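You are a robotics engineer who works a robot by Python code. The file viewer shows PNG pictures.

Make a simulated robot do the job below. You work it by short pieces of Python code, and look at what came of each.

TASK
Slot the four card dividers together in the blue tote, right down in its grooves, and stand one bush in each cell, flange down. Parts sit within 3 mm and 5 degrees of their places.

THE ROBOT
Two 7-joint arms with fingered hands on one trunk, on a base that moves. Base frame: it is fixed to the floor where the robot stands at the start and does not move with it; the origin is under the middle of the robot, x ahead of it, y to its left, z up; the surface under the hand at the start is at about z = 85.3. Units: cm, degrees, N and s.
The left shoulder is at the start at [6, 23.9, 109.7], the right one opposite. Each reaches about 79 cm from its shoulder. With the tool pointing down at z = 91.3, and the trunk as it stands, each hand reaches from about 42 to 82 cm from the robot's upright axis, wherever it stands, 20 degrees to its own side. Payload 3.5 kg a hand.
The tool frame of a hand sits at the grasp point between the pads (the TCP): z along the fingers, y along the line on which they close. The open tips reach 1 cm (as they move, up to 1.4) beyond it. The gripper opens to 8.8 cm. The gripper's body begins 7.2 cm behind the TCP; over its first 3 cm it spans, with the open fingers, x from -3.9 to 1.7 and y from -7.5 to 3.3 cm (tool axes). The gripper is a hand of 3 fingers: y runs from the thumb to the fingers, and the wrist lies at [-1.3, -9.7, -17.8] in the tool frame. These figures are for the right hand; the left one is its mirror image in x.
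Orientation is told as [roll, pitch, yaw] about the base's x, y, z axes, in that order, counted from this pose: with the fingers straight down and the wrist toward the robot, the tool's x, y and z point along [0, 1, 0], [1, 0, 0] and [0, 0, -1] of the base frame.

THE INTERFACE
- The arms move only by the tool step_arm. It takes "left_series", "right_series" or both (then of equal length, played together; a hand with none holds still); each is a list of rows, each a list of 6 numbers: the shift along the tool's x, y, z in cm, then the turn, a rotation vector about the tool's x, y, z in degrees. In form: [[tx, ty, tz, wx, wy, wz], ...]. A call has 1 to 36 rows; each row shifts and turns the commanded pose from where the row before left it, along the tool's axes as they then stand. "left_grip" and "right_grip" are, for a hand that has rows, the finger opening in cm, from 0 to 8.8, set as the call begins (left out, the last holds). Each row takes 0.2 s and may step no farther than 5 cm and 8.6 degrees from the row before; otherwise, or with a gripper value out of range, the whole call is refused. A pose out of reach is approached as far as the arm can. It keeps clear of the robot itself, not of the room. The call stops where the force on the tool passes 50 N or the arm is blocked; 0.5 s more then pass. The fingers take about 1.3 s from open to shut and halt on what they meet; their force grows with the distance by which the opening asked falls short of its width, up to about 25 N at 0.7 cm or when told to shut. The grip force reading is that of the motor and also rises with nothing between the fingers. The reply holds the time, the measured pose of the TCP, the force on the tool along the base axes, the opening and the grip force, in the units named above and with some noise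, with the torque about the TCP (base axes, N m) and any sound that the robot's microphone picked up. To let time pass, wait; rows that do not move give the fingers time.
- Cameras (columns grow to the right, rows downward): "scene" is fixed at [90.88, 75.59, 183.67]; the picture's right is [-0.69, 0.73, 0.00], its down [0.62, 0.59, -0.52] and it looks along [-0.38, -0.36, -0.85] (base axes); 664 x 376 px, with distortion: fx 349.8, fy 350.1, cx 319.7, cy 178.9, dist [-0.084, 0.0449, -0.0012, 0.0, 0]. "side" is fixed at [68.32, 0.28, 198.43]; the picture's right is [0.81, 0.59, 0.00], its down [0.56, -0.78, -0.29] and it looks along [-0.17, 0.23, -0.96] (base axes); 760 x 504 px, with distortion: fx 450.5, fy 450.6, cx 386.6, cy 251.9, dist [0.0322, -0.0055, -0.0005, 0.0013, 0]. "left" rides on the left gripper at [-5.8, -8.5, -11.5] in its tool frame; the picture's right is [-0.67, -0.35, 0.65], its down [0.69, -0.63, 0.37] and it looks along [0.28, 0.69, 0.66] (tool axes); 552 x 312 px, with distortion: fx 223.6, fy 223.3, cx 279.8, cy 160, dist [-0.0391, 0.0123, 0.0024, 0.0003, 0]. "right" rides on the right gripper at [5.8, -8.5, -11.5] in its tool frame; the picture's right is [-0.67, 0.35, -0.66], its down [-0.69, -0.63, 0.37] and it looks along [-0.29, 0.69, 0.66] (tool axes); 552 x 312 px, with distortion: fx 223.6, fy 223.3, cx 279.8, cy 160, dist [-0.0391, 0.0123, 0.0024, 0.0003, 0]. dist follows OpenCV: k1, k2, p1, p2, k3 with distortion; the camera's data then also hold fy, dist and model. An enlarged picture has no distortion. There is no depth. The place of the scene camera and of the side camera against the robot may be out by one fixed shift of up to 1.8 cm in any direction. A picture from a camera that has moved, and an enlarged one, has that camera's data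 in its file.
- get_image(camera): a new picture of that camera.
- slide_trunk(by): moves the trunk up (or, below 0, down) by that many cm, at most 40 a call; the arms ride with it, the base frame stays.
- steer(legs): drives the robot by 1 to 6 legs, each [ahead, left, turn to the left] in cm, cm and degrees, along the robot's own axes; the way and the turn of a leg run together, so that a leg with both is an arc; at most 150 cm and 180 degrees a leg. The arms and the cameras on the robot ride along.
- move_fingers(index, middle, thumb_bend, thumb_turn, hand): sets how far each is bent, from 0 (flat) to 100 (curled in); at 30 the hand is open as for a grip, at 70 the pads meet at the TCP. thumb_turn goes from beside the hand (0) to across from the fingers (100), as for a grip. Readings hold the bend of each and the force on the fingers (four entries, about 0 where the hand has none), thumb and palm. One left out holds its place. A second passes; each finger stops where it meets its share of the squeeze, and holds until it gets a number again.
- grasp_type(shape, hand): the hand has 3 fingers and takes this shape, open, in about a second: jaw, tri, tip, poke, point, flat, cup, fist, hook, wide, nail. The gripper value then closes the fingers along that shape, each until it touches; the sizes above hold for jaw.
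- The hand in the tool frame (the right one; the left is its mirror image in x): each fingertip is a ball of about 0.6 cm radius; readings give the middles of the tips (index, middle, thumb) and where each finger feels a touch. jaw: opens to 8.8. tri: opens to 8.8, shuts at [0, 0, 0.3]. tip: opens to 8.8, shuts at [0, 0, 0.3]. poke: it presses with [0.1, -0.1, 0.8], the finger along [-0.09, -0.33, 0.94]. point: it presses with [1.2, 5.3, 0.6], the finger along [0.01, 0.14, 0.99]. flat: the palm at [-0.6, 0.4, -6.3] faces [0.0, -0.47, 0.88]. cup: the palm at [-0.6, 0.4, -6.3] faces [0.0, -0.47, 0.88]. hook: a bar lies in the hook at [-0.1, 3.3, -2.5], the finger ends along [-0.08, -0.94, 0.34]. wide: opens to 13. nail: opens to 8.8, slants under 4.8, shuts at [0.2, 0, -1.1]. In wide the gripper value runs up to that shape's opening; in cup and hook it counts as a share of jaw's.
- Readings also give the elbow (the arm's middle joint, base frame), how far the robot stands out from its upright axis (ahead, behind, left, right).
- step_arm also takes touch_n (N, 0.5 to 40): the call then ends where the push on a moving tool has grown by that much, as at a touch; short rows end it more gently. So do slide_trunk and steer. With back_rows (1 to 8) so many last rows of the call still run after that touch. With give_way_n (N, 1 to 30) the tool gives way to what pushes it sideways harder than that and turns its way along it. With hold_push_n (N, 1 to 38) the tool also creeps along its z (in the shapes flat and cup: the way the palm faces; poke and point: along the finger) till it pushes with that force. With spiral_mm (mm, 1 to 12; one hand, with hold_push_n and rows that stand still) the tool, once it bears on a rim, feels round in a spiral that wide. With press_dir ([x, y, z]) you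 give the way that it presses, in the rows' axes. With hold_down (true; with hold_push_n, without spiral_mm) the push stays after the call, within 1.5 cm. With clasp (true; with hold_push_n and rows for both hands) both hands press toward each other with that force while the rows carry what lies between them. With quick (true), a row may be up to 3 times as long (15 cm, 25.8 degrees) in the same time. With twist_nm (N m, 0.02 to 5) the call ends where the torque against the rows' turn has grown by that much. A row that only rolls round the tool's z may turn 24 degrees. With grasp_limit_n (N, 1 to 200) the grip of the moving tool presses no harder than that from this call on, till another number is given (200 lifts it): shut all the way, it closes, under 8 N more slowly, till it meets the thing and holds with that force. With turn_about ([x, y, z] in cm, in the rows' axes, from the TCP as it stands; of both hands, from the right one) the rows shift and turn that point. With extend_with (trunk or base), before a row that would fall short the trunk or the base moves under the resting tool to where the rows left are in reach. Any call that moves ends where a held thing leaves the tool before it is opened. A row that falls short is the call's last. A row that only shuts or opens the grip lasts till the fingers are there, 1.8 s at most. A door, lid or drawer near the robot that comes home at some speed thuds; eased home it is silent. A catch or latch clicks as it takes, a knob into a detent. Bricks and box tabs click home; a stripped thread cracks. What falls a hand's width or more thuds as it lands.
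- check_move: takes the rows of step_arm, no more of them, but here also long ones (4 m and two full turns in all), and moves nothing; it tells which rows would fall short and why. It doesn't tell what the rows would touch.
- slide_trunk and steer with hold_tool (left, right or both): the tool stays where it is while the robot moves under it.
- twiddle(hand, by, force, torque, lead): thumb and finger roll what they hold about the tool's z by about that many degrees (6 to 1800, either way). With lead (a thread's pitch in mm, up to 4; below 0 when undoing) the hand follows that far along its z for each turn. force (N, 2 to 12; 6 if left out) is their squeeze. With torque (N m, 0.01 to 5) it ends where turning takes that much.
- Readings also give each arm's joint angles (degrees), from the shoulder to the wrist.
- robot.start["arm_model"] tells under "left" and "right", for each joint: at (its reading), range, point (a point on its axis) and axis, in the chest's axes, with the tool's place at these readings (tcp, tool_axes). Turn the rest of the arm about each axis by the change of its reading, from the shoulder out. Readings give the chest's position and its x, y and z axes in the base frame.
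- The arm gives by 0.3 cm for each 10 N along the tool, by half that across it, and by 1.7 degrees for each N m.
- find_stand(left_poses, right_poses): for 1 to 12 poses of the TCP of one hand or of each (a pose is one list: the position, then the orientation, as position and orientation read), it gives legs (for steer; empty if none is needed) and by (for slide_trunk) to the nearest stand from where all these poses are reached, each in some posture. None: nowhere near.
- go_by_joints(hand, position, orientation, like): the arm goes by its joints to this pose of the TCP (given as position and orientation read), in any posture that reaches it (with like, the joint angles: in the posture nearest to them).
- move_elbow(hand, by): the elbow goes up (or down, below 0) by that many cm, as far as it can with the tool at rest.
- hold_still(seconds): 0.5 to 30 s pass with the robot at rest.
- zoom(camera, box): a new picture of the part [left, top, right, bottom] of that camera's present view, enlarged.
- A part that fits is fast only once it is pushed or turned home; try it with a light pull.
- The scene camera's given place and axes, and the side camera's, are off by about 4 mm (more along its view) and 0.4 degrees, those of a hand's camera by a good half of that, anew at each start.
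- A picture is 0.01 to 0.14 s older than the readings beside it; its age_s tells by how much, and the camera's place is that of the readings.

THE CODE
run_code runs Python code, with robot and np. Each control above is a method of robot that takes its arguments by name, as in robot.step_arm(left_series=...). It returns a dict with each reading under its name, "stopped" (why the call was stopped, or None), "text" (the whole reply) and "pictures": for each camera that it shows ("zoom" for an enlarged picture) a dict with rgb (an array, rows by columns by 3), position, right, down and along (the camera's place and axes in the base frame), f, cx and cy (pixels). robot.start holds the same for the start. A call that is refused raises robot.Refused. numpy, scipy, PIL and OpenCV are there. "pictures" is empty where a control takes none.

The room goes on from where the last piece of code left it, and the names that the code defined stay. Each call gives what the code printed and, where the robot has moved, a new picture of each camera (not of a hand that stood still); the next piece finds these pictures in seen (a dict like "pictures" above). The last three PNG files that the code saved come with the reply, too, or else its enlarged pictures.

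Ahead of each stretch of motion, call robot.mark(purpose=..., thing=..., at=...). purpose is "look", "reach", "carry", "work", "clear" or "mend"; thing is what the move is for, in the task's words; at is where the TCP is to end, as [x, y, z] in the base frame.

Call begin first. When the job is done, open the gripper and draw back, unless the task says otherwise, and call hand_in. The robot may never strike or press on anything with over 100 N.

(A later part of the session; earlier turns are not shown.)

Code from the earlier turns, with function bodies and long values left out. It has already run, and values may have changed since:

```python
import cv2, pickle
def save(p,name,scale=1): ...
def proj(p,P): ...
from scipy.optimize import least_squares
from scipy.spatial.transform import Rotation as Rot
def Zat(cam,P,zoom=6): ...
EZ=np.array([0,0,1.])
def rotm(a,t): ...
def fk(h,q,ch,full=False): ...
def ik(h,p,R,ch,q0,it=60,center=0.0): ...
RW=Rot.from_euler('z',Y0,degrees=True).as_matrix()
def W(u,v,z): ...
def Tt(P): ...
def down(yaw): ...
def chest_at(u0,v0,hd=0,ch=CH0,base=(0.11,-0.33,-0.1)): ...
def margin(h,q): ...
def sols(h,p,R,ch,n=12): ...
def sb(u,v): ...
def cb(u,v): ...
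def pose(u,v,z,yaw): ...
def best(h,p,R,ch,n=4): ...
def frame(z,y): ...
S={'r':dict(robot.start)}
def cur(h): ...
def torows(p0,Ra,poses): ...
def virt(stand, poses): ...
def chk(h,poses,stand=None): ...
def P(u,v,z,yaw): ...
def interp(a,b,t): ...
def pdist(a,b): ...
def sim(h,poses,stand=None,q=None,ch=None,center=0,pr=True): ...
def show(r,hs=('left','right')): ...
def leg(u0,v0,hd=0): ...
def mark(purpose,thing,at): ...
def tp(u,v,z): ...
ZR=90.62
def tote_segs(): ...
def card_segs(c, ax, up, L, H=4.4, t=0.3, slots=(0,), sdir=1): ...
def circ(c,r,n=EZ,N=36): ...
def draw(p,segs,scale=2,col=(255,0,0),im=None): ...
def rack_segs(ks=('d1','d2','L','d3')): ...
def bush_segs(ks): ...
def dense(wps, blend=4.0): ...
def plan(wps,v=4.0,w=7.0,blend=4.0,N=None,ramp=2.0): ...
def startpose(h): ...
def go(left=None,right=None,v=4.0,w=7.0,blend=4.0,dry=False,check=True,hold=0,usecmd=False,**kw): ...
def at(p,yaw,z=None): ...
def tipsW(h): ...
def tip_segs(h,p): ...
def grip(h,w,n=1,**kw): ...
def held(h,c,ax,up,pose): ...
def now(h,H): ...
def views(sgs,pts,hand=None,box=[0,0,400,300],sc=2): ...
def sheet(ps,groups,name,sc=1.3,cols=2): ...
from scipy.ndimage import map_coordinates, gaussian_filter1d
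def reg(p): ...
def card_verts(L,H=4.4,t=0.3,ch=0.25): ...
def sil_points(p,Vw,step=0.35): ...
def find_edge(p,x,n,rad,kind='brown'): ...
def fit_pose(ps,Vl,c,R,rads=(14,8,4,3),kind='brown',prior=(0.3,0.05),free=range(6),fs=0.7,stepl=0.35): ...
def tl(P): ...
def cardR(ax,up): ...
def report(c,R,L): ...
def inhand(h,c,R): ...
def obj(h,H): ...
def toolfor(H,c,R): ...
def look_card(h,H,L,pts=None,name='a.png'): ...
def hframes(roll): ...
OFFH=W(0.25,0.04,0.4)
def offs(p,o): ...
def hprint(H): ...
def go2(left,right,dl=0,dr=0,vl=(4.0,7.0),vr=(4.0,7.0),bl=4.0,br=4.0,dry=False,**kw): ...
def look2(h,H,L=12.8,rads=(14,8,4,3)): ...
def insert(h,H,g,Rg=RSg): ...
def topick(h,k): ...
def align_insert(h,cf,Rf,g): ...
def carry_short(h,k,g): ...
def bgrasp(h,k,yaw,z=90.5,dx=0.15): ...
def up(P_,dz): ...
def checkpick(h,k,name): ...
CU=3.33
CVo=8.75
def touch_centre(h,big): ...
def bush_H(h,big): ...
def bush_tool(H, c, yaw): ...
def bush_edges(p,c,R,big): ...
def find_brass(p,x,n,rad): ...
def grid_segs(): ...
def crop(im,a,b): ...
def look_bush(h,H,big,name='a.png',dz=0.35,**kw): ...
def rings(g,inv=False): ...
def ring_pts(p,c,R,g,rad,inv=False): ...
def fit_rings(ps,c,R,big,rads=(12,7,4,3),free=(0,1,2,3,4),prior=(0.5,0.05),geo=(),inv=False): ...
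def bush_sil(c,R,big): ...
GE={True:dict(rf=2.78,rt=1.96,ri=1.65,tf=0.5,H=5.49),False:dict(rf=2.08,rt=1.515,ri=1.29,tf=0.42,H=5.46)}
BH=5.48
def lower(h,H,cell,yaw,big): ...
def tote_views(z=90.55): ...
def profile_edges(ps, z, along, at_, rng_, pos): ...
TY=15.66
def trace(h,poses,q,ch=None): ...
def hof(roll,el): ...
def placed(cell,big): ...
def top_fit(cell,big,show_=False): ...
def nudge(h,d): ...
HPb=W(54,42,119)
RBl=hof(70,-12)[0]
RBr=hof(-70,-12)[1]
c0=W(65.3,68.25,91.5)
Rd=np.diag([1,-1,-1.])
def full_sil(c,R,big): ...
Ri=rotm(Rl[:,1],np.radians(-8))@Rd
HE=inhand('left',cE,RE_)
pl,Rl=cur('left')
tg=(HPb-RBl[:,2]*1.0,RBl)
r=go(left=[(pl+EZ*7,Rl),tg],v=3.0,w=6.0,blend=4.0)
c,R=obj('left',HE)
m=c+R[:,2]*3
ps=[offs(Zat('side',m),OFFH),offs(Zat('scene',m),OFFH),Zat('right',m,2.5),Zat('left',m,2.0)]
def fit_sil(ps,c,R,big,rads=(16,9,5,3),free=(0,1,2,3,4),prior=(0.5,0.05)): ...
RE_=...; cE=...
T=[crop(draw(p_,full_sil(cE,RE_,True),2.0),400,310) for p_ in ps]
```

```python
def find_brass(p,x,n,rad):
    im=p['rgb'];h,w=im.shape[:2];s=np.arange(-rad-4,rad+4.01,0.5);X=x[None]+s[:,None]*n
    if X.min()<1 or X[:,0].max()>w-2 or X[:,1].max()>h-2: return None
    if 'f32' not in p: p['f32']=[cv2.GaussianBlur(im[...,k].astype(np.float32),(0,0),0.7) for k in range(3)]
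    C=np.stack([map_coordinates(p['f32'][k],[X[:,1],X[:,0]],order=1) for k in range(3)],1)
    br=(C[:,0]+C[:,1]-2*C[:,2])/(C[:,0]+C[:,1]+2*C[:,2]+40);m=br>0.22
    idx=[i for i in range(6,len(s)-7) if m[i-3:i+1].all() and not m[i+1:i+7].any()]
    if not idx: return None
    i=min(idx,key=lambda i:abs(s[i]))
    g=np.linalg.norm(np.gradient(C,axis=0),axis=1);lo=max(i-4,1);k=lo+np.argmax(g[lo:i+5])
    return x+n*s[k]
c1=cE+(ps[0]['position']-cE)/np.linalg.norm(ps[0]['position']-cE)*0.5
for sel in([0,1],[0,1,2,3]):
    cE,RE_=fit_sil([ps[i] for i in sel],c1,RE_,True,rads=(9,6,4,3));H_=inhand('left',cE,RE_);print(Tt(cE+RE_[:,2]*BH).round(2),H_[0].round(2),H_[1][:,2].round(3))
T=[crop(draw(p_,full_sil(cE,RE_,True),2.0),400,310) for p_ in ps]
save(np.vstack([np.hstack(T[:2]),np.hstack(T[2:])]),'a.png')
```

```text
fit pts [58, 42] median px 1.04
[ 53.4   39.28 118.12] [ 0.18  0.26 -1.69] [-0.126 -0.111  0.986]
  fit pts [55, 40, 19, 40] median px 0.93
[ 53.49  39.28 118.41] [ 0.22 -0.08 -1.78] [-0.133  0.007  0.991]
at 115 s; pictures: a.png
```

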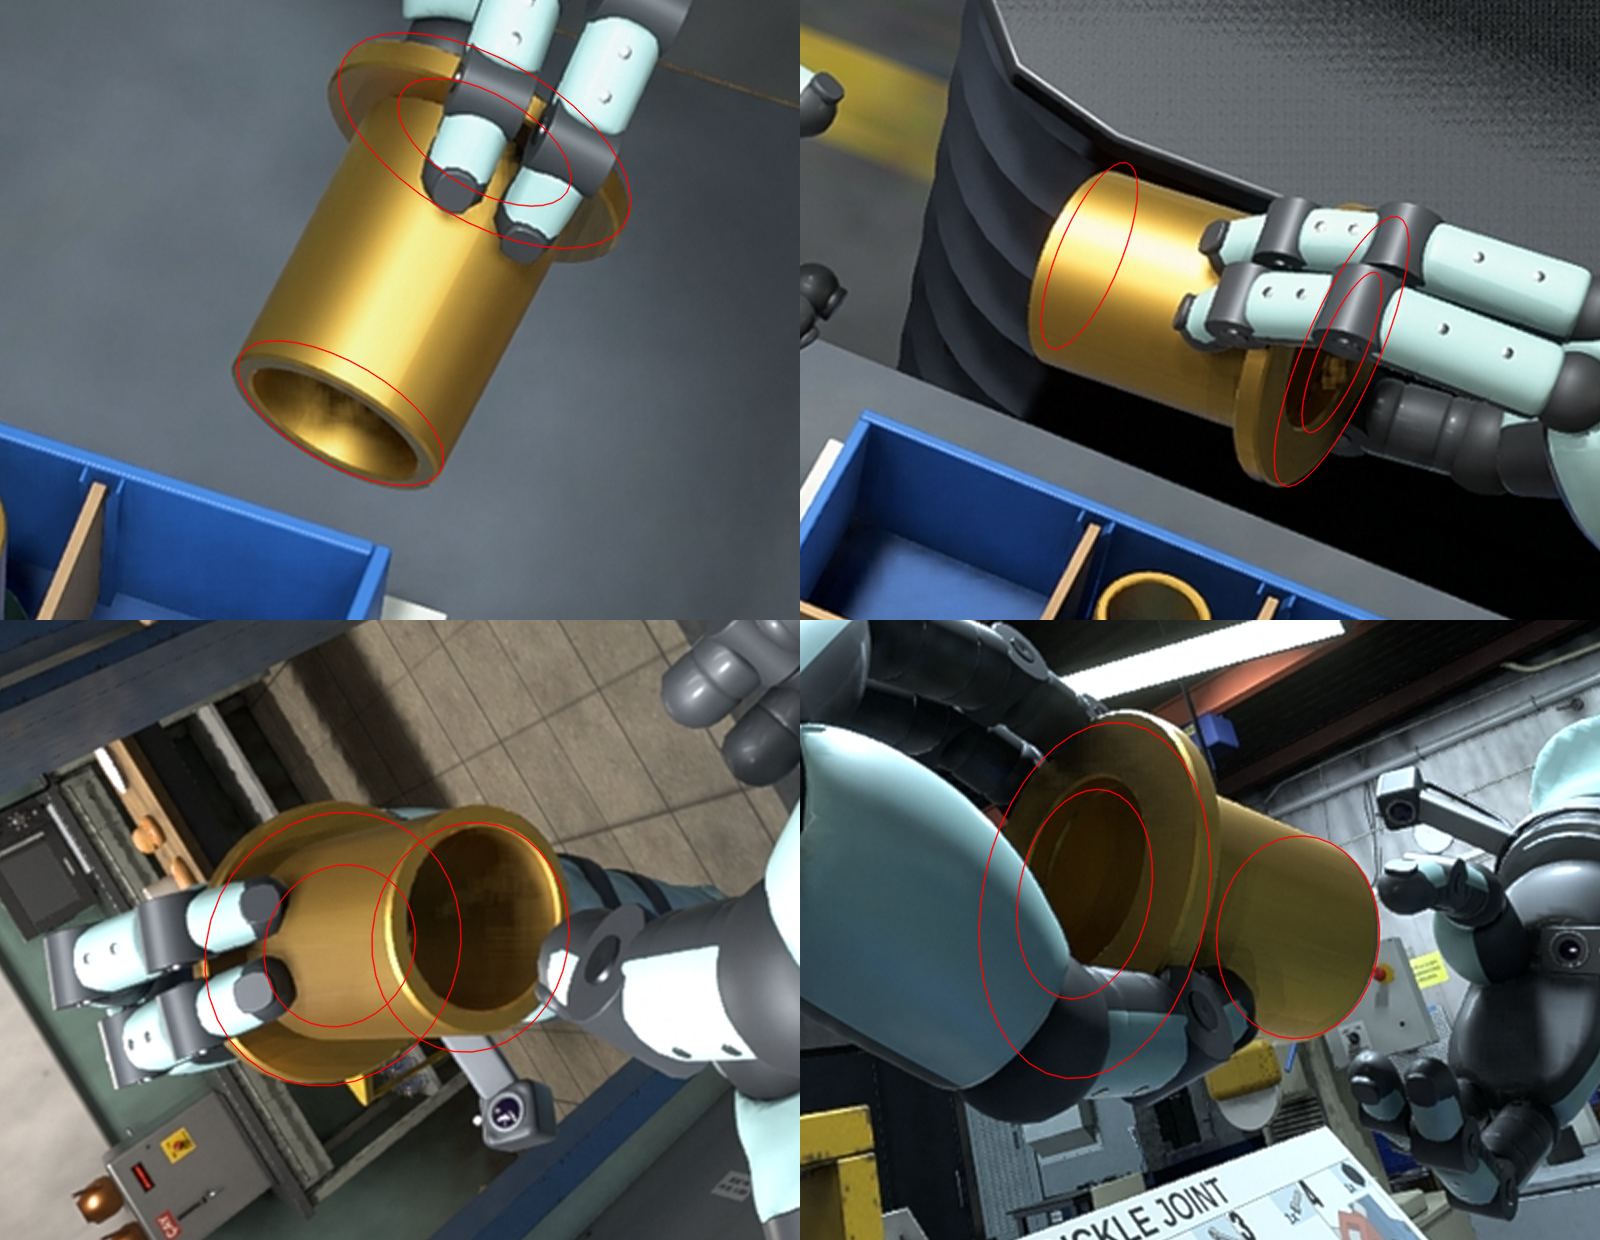

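```python
def fit_joint(ps,sig,c,R,big,rads=(12,8,5,3,3)):
    c=np.array(c,float);R=R.copy();ps=[dict(p) for p in ps];base=[p['position'].copy() for p in ps];O=np.zeros((len(ps),2));c0,Ra=c.copy(),R.copy()
    def cam(i,o):
        p=dict(ps[i]);p['position']=base[i]+p['right']*o[0]+p['down']*o[1];return p
    for p in ps: find_brass(p,np.array([50.,50]),np.array([1.,0]),3)
    for rad in rads:
        M=[]
        for i in range(len(ps)):
            p=cam(i,O[i]);L_=[(xl,n,find_brass(p,x,n,rad)) for xl,x,n in bush_edges(p,c,R,big)];L_=[a for a in L_ if a[2] is not None]
            v=(p['position']-c);v/=np.linalg.norm(v);cs=v@R[:,2]
            if cs>0.5:
                rg=rings(GE[big]);L_+=[(np.r_[u[:2]*rg[k][0],rg[k][1]],n,e) for u,k,n,e in ring_pts(p,c,R,GE[big],rad) if k==3]
            if L_: M.append((i,*[np.array([a[j] for a in L_]) for j in range(3)]))
        def un(y): return c+y[:3],R@Rot.from_rotvec(np.radians([y[3],y[4],0])).as_matrix(),O+y[5:].reshape(-1,2)
        def fe(y):
            cc,RR,oo=un(y);return np.concatenate([((proj(cam(i,oo[i]),cc+X@RR.T)-E)*N).sum(1) for i,X,N,E in M])
        def f(y):
            cc,RR,oo=un(y);e=fe(y);s=1.0 if rad<10 else 3
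            return np.r_[np.sign(e)*s*np.sqrt(np.log1p((e/s)**2)),(oo/np.array(sig)[:,None]).ravel()*2,(cc-c0)*0.3]
        so=least_squares(f,np.zeros(5+2*len(ps)));md=np.median(np.abs(fe(so.x)));c,R,O=un(so.x)
    print('  pts',[len(m[1]) for m in M],'median',md.round(2),'offsets',O.round(2).tolist())
    return c,R,[cam(i,O[i]) for i in range(len(ps))]
def rfix(p):
    p=dict(p);p['cx']=p['cx']-0.0045*p['f'];p['cy']=p['cy']-0.008*p['f'];return p
Rl=cur('left')[1];a0=Rl@[-0.125,-0.1,0.987];R_=frame(RW.T@a0,[0,0,1])
cE,RE_,pj=fit_joint([ps[0],ps[1],rfix(ps[2]),ps[3]],[0.3,0.3,0.1,0.15],W(53.4,39.25,118.1)-a0*BH,R_,True)
H_=inhand('left',cE,RE_);print(Tt(cE+RE_[:,2]*BH).round(2),H_[0].round(2),H_[1][:,2].round(3))
T=[crop(draw(p_,full_sil(cE,RE_,True),2.0),400,310) for p_ in pj]
save(np.vstack([np.hstack(T[:2]),np.hstack(T[2:])]),'a.png')
```

```text
pts [50, 59, 94, 41] median 0.6 offsets [[0.01, 0.2], [0.07, -0.1], [-0.02, 0.0], [0.02, 0.02]]
[ 53.58  39.11 118.35] [ 0.22  0.22 -1.61] [-0.119 -0.047  0.992]
at 115 s; pictures: a.png
```

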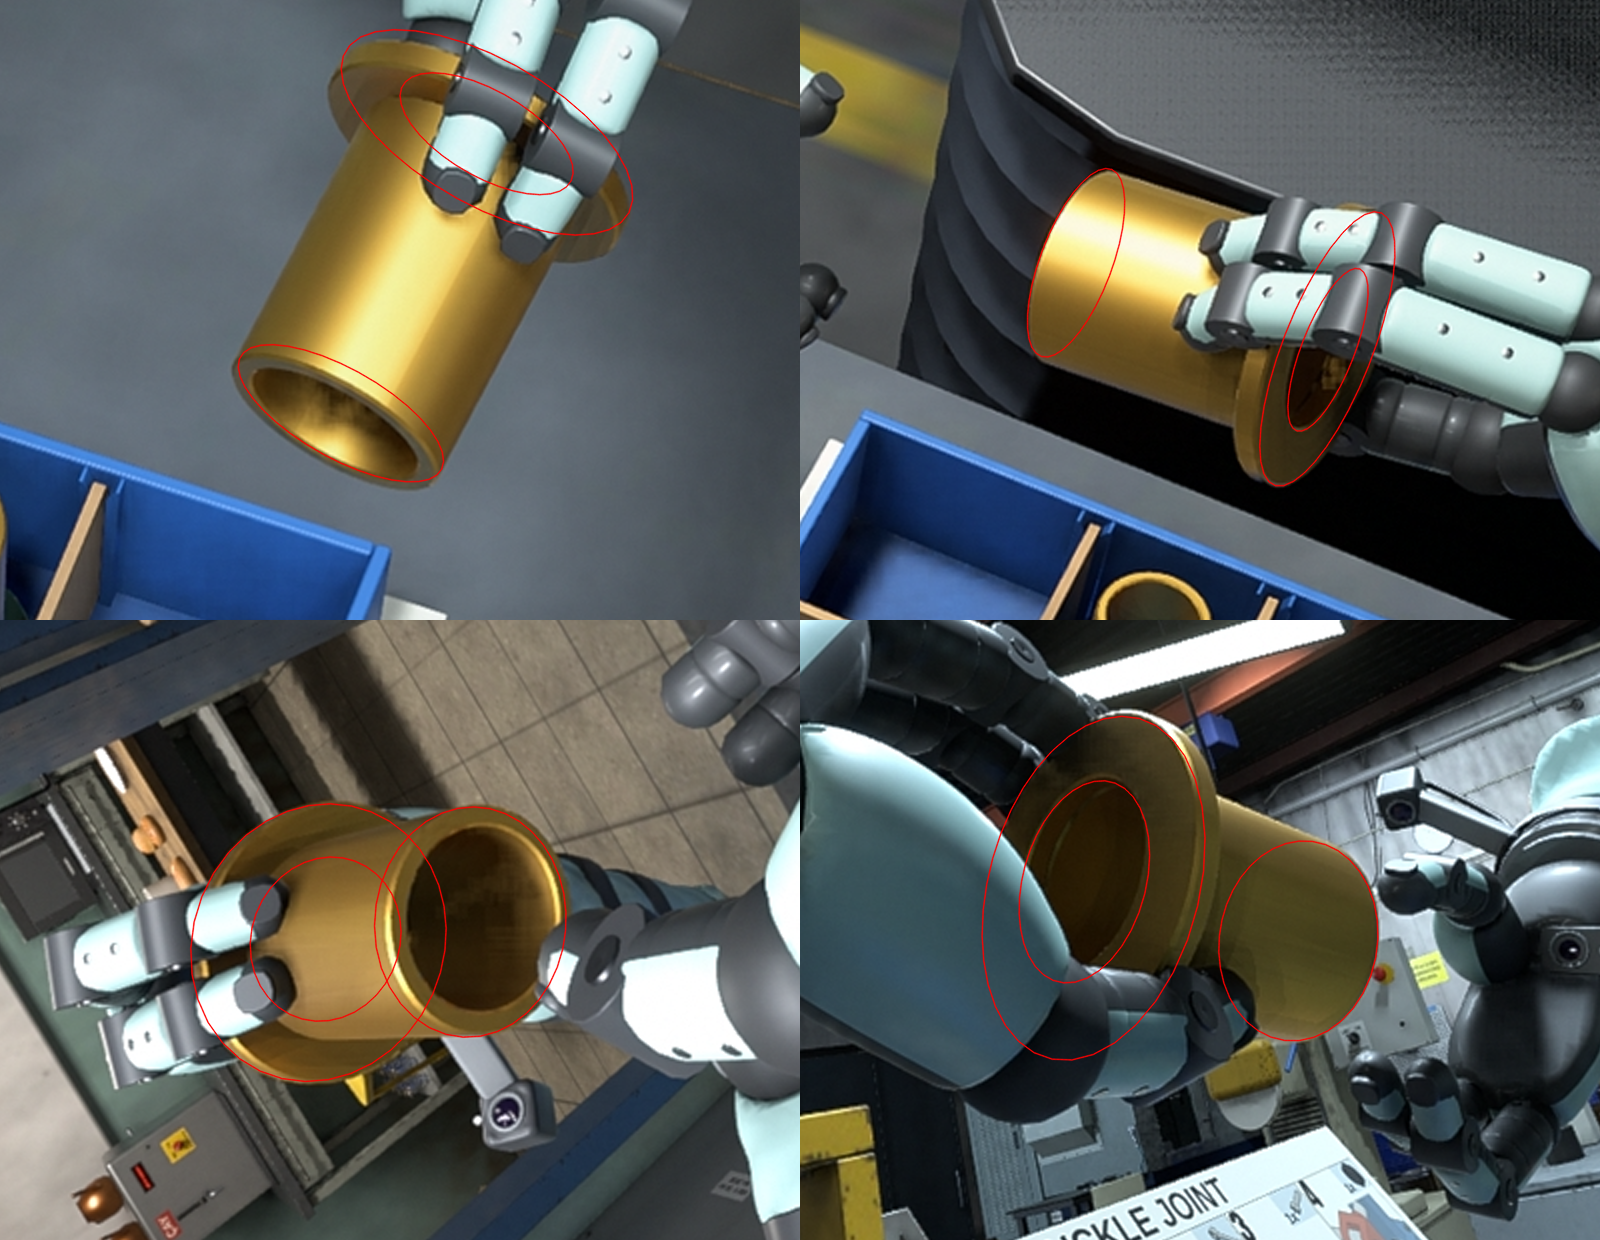

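```python
def receive_pose(h,end,axis,Rref,depth=0.5):
    R=frame(RW.T@(-axis),RW.T@Rref[:,1]);return end+R[:,2]*depth+R[:,0]*(0.15 if h=='right' else -0.15),R
aE=Rl@np.array([-0.12,-0.07,0.99]);aE/=np.linalg.norm(aE);endE=W(53.53,39.13,118.28)
tg=receive_pose('right',endE,aE,RBr)
mark('reach','bush (flange up)',tg[0])
r=go(right=[(tg[0]-tg[1][:,2]*3,tg[1]),tg],v=1.2,w=3.5,blend=1.2,right_grip=5.6)
print('err in tool',(cur('right')[1].T@(tg[0]-cur('right')[0])).round(2),r['right_fingertips'])
m=endE-aE*2
ps=[offs(Zat('side',m),OFFH),offs(Zat('scene',m),OFFH),rfix(Zat('right',m,2.2)),Zat('left',m,2.0)]
cE,RE_,pj=fit_joint(ps,[0.3,0.3,0.1,0.15],endE-aE*BH,frame(RW.T@aE,[0,0,1]),True,rads=(8,5,3,3))
pr_,Rr=cur('right');print('tube end in right tool',(Rr.T@(cE+RE_[:,2]*BH-pr_)).round(2),(Rr.T@RE_[:,2]).round(3))
T=[crop(draw(p_,tip_segs('right',p_),2.0,(0,255,0),draw(p_,full_sil(cE,RE_,True),2.0)),400,310) for p_ in pj]
save(np.vstack([np.hstack(T[:2]),np.hstack(T[2:])]),'a.png')
```

```text
t 117.3 stopped None
  right uvz [ 53.8   39.64 118.3 ] ori [127.2  67.5  27.1] F [0. 0. 0.] w 5.73 0.1 q [82, 59, -37, 107, -95, 57, -39] elb [ 33.  -1. 110.]
  >> right joints allow a turn about the tool's z of: [340.0, -60.0]
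err in tool [-0.   -0.16 -0.03] [[0.48, 3.34, 0.36], [-0.96, 3.39, 0.25], [0.02, -3.53, 0.27]]
  pts [48, 60, 57, 38] median 0.54 offsets [[0.18, 0.08], [0.03, -0.09], [0.06, 0.04], [-0.09, 0.03]]
tube end in right tool [-0.03 -0.19 -0.47] [ 0.014 -0.011 -1.   ]
at 117 s; pictures: scene, right, side, a.png
```

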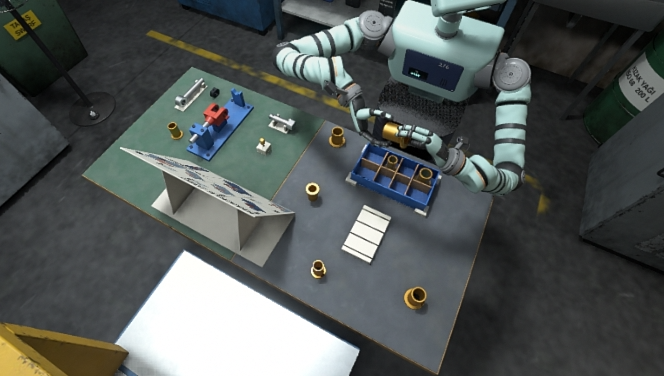

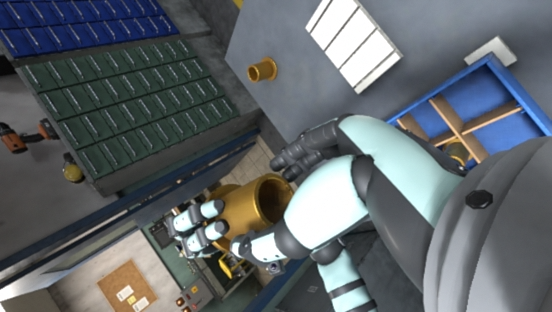

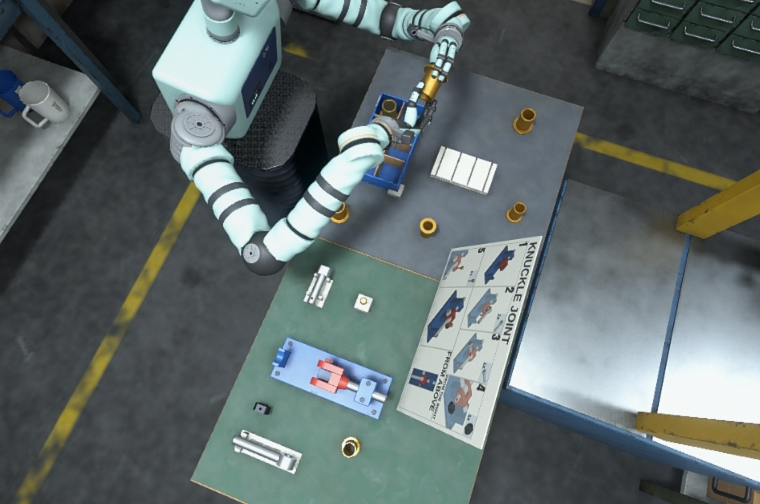

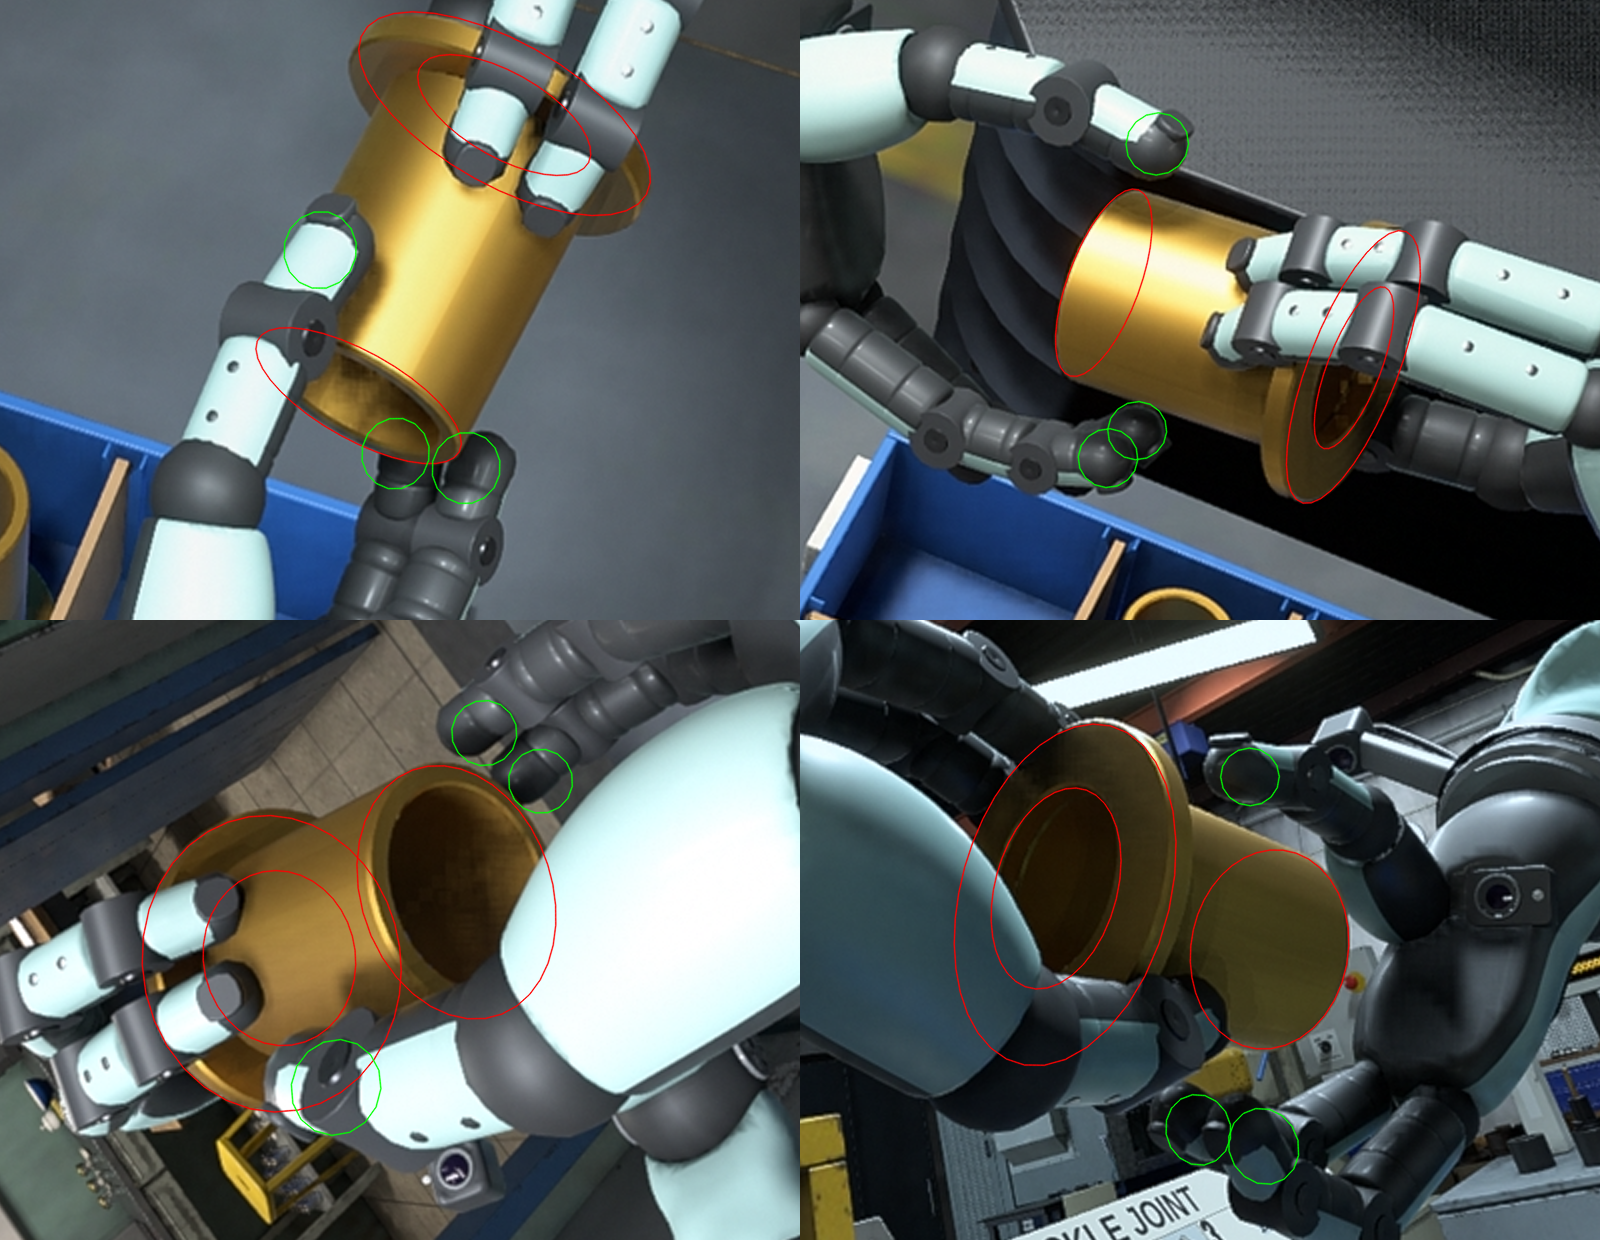

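```python
mark('carry','bush',tp(CU,-CVo,90.7))
r=grip('right',0);print(r.get('right_touch'),r['left_contact_force'])
ff=r['right_finger forces']
if min(ff[0],ff[1])>3 and ff[4]>12:
    r=grip('left',6.8);print(r['right_fingertips'],r.get('right_touch'),r['right_finger forces'],r['right_contact_force'],r['right_wrist_torque'])
ps=[offs(Zat('side',m),OFFH),offs(Zat('scene',m),OFFH),rfix(Zat('right',m,2.2)),Zat('left',m,2.0)]
cE,RE_,pj=fit_joint(ps,[0.3,0.3,0.1,0.15],cE,RE_,True,rads=(12,8,5,3,3))
pr_,Rr=cur('right');print('tube end in right tool',(Rr.T@(cE+RE_[:,2]*BH-pr_)).round(2),(Rr.T@RE_[:,2]).round(3))
T=[crop(draw(p_,full_sil(cE,RE_,True),2.0),400,310) for p_ in pj]
save(np.vstack([np.hstack(T[:2]),np.hstack(T[2:])]),'a.png')
```

```text
t 118.8 stopped None
  right uvz [ 53.82  39.6  118.29] ori [127.3  67.4  27. ] F [1.2 0.6 0.9] w 3.13 13.3 q [82, 59, -37, 107, -95, 57, -39] elb [ 33.  -1. 110.]
  >> right joints allow a turn about the tool's z of: [340.0, -60.0]
   tips [[0.45, 2.08, 0.45], [-0.99, 2.3, 0.31], [0.04, -2.31, 0.22]] ff [7.4, 3.7, 0.1, 0.0, 10.3, 0.1]
[[0.44, 1.74, 0.42], [-1.0, 1.86, 0.34], [0.07, -1.93, 0.27]] [-1.7, -1.4, -1.4]
  pts [52, 48, 56, 41] median 0.46 offsets [[0.2, 0.03], [0.04, -0.07], [0.06, 0.04], [-0.11, 0.02]]
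tube end in right tool [-0.1  -0.3  -0.43] [ 0.006 -0.028 -1.   ]
at 119 s; pictures: scene, right, side, a.png
```

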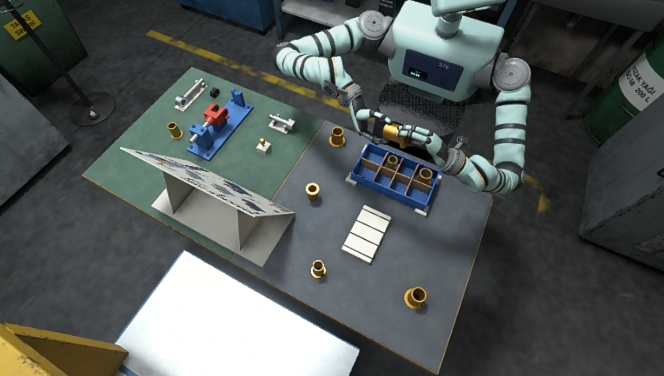

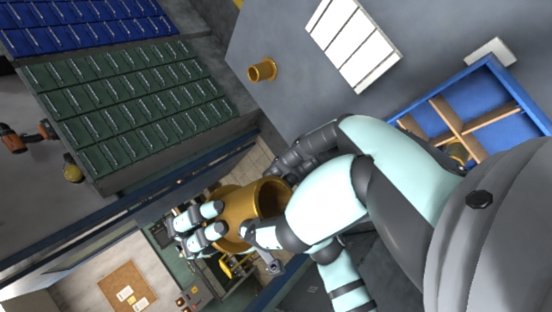

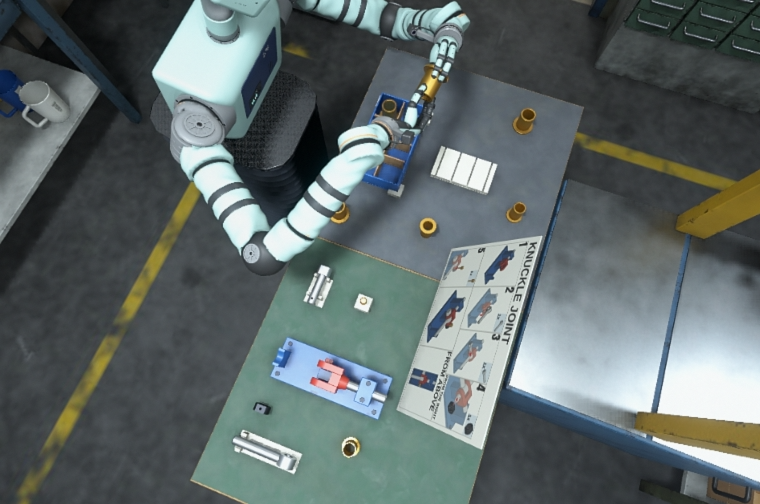

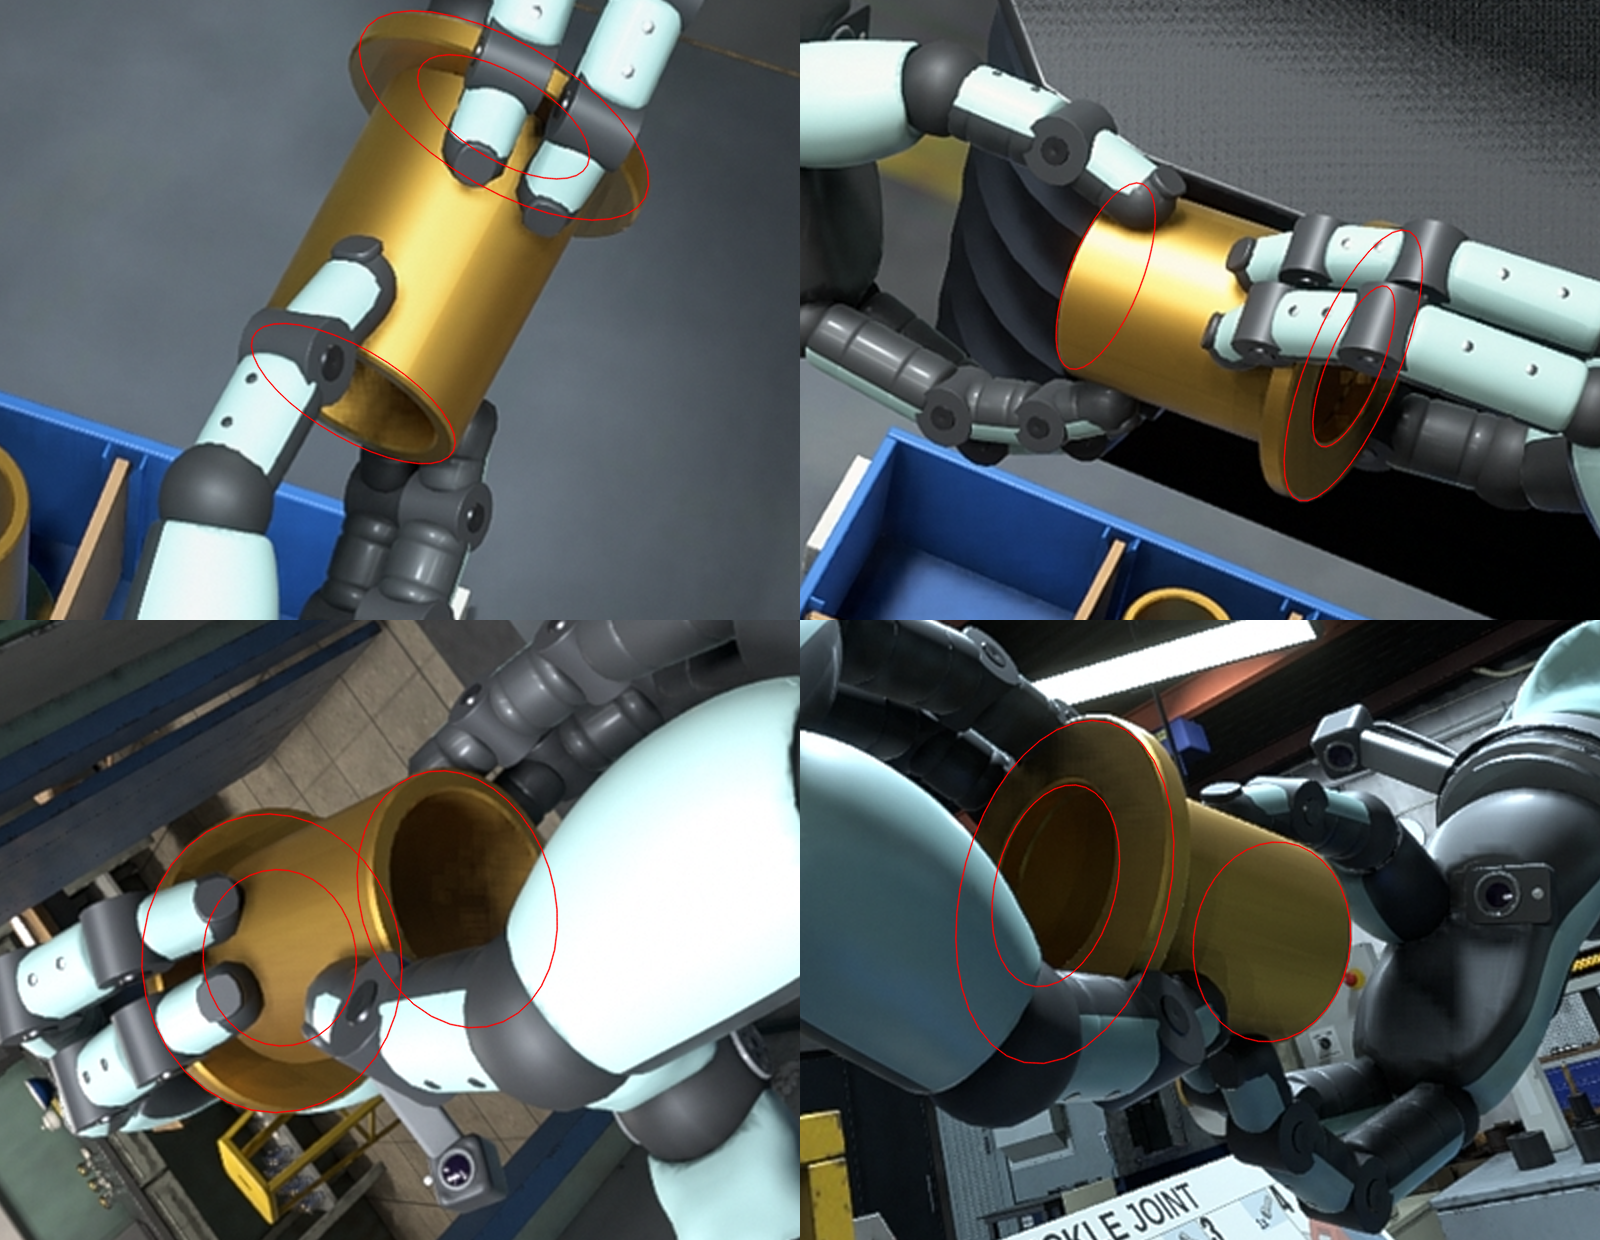

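```python
r=show(robot.hold_still(seconds=0.5));ff=r['right_finger forces'];print(ff,r.get('right_touch'))
if min(ff[0],ff[1])>3 and ff[4]>17:
    r=grip('left',6.8);print(r['right_fingertips'],r.get('right_touch'),r['right_finger forces'],r['right_contact_force'],r['right_wrist_torque'])
ps=[offs(Zat('side',m),OFFH),offs(Zat('scene',m),OFFH),rfix(Zat('right',m,2.2)),Zat('left',m,2.0)]
cE,RE_,pj=fit_joint(ps,[0.3,0.3,0.1,0.15],cE,RE_,True,rads=(12,8,5,3,3))
pr_,Rr=cur('right');print('tube end in right tool',(Rr.T@(cE+RE_[:,2]*BH-pr_)).round(2),(Rr.T@RE_[:,2]).round(3))
T=[crop(draw(p_,full_sil(cE,RE_,True),2.0),400,310) for p_ in pj]
save(np.vstack([np.hstack(T[:2]),np.hstack(T[2:])]),'a.png')
```

```text
t 119.3 stopped None
  left uvz [ 54.01  42.92 118.97] ori [-57.4 -67.2 -30.3] F [-0.9  0.5 -2.2] w 3.38 24.7 q [61, 32, -11, 98, 131, -43, -15] elb [33. 75. 95.]
  right uvz [ 53.82  39.61 118.31] ori [127.3  67.4  27. ] F [ 0.6 -0.4  0.8] w 2.98 19.9 q [82, 59, -37, 107, -95, 57, -39] elb [ 33.  -1. 110.]
[11.5, 6.6, 0.0, 0.0, 17.9, 0.1] [[0.42, 1.72, 0.37], [-0.9, 1.93, 0.32], [-0.02, -1.92, 0.16]]
t 120.7 stopped None
  left uvz [ 54.01  42.93 119.02] ori [-57.5 -67.2 -30.2] F [-0.3  0.8 -1. ] w 6.51 0.0 q [61, 32, -11, 98, 131, -43, -15] elb [33. 75. 95.]
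  >> left joints allow a turn about the tool's z of: [70.0, -30.0]
   tips [[-0.54, 4.05, 0.31], [0.87, 3.92, 0.29], [-0.02, -4.17, 0.21]] ff [0.0, 0.1, 0.0, 0.0, 0.0, 0.0]
[[0.63, 1.94, 0.24], [-0.99, 2.3, 0.31], [-0.05, -2.22, 0.15]] [[0.48, 1.71, 0.29], [-0.88, 2.02, 0.33], [-0.04, -1.9, 0.23]] [14.9, 11.0, 0.0, 0.0, 24.2, 0.0] [-0.3, 0.3, -0.4] [-0.07, 0.01, -0.01]
  pts [53, 47, 64, 39] median 0.46 offsets [[0.16, 0.01], [0.13, -0.02], [0.02, 0.02], [-0.08, 0.07]]
tube end in right tool [-0.24 -0.17 -0.4 ] [ 0.029 -0.04  -0.999]
at 121 s; pictures: scene, right, left, side, a.png
```

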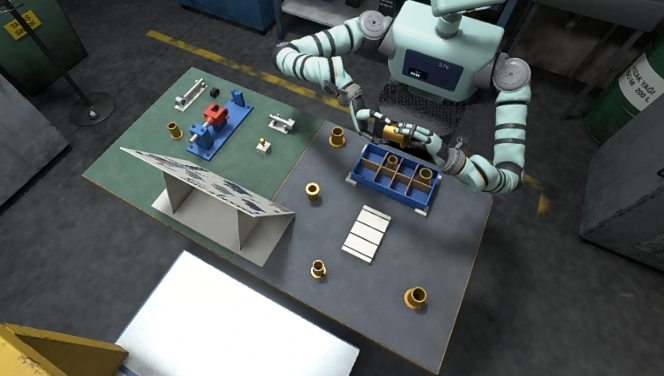

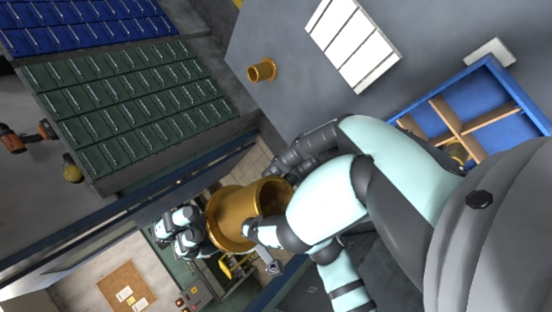

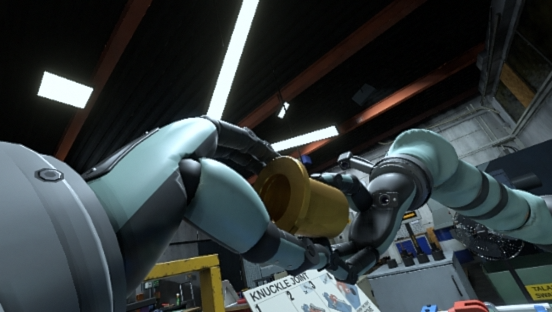

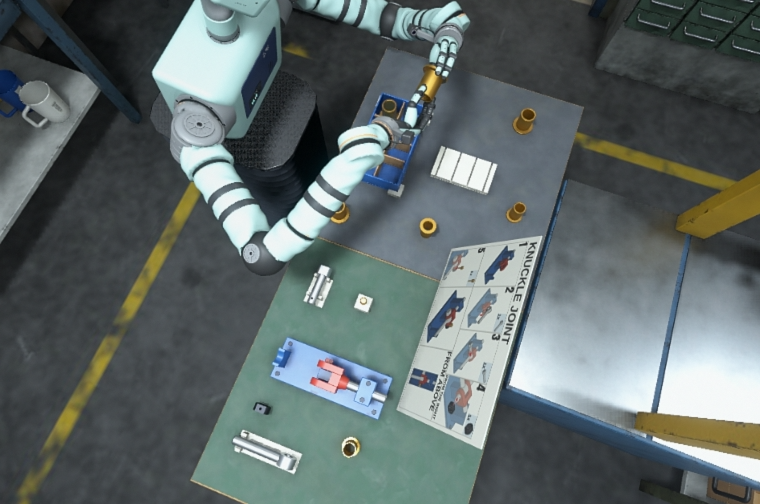

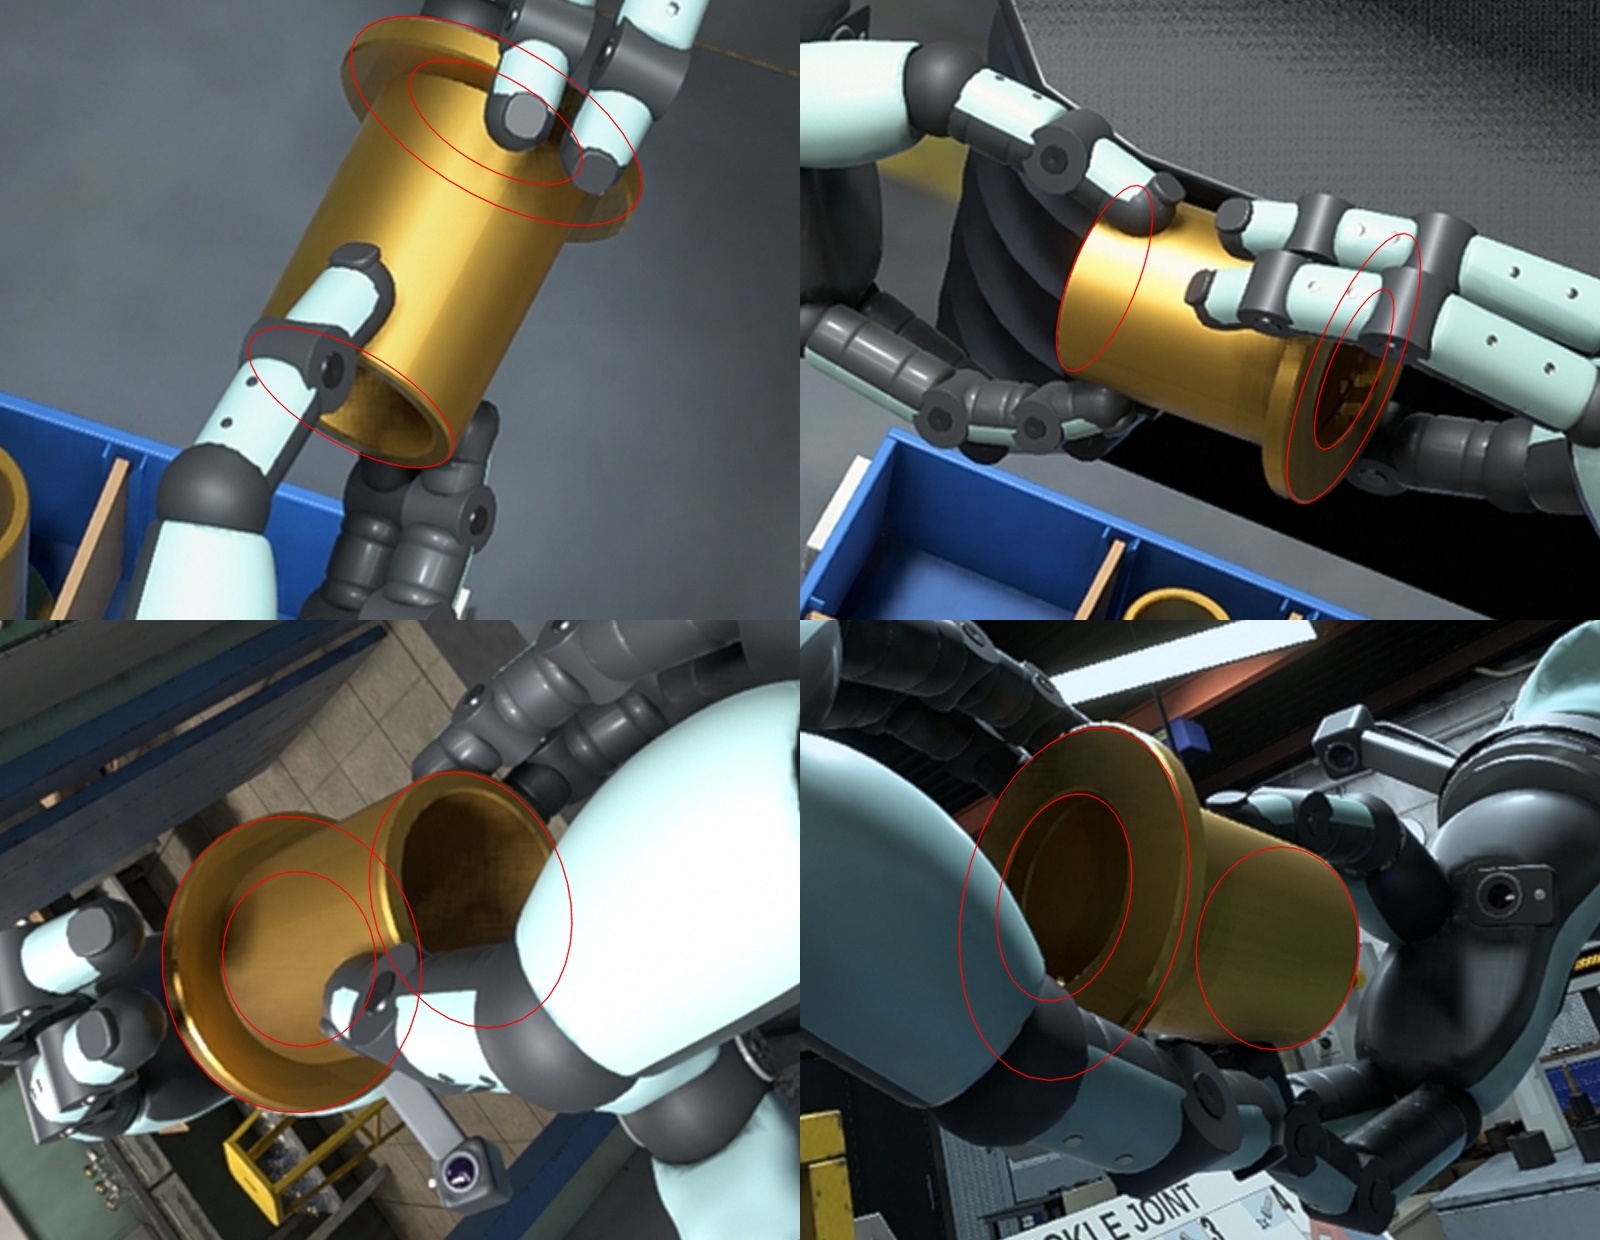

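```python
cellE=(CU,-CVo);HE2=(np.array([-0.15,-0.05,4.85]),np.diag([1,-1,-1.]))
hov=bush_tool(HE2,tp(*cellE,ZR+0.7),-45)
pl,Rl=cur('left');pr_,Rr=cur('right');ax=RE_[:,2]
Rw=[(pr_+ax*2.5,Rr),up(hov,4),hov]
print(trace('right',Rw+[up(hov,-5.3)],S['r']['right_joint angles']))
for yw in(0,-10):
    gD=bgrasp('left','D',yw,90.4)
    Lw=[(pl-ax*6,Rl),up(gD,7),up(gD,4)]
    t=trace('left',Lw+[gD,up(gD,7),at(tp(CU,CVo,97),TY-45)],S['r']['left_joint angles']);print(yw,t[0][3].round(),t[0][4].round(),t[0][5].round(),t[1:])
    print(chk('left',Lw+[gD,up(gD,7),at(tp(CU,CVo,97),TY-45)]))
```

```text
([array([ 78.27423411,  61.68849029, -34.61201532, 108.26908262, -92.13382346,  57.27617749, -42.87407452]), array([ 128.55635207,   40.29283193,  -96.80788246,  106.96075891, -130.30977213,  117.31836952,  -85.91886258]), array([ 124.03513152,   38.39930517,  -98.05870153,  108.12590887, -133.46279528,  115.17582585,  -81.07549753]), array([ 118.10040534,   35.4227173 , -100.3039943 ,  108.10575561, -137.90291685,  112.40970655,  -75.4920772 ])], 109, np.float64(0.0), 26, 5)
0 [ 93.  31. -62.  26.  87. -63.  33.] [ 99.  32. -60.  25.  90. -71.  34.] [ 81.  70. -55. 122.  99. -74.  50.] (96, np.float64(0.0), 22, 28)
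every row is in reach
-10 [ 93.  29. -57.  18.  93. -62.  13.] [100.  30. -55.  15.  95. -70.  14.] [ 80.  69. -53. 122.  99. -76.  50.] (96, np.float64(0.0), 13, 35)
every row is in reach
at 121 s; pictures: scene, side
```

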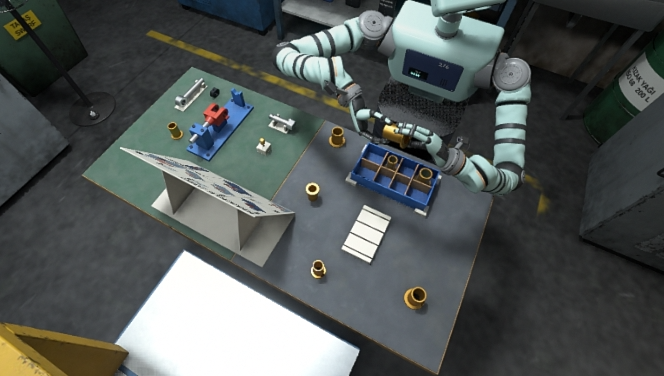

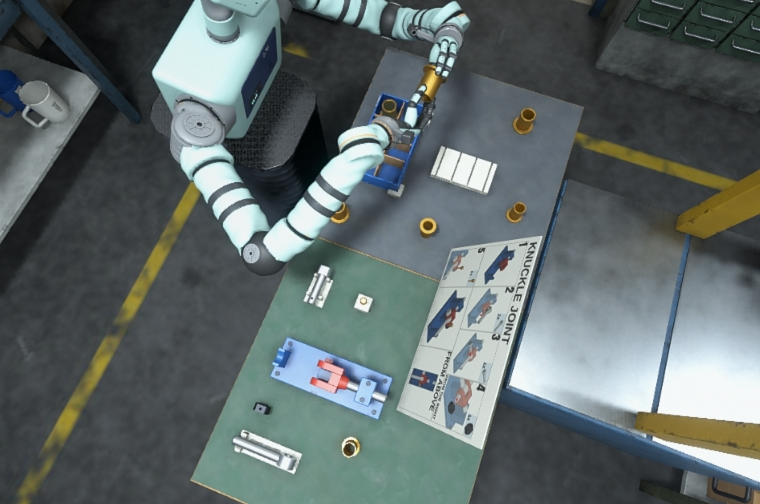

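```python
gD=bgrasp('left','D',0,90.38);Lw=[(pl-ax*6,Rl),up(gD,7),up(gD,3.5)]
mark('carry','bush',hov[0]-EZ*5.3)
r=go2(Lw,Rw,dr=1,vl=(3.6,7.5),vr=(3.0,6.0),bl=[3.0,2.0],br=[1.2,3.0])
print(r['right_fingertips'],r.get('right_touch'))
HE3=look_bush('right',HE2,True,dz=0)
```

```text
t 126.4 stopped None
  left uvz [77.39 62.89 93.69] ori [-0.1  0.3  0.1] F [-0.4 -0.5 -1.2] w 6.51 0.1 q [95, 34, -59, 31, 86, -70, 38] elb [ 39.  69. 110.]
  right uvz [48.28 34.96 96.42] ori [ -0.1   0.3 -44.9] F [ 0.1 -0.3  0.7] w 2.58 25.1 q [125, 39, -98, 109, -132, 115, -81] elb [ 36.  14. 125.]
  >> left joints allow a turn about the tool's z of: [10.0, -30.0]
  >> right joints allow a turn about the tool's z of: [270.0, -100.0]
[[0.63, 1.94, 0.24], [-0.99, 2.3, 0.31], [-0.05, -2.14, 0.18]] [[0.49, 1.66, 0.26], [-0.85, 1.84, 0.31], [-0.02, -1.9, 0.29]]
  pts [[26, 17, 29, 24], [22, 7, 22, 22]] median px 0.37 
  foot [ 3.54 -8.93 91.67] top [ 3.41 -9.08 97.14] tilt 2.1
in hand [-0.06  0.22  4.75] [-0.1  2.2 -0. ]
at 126 s; pictures: scene, right, left, side, a.png
```

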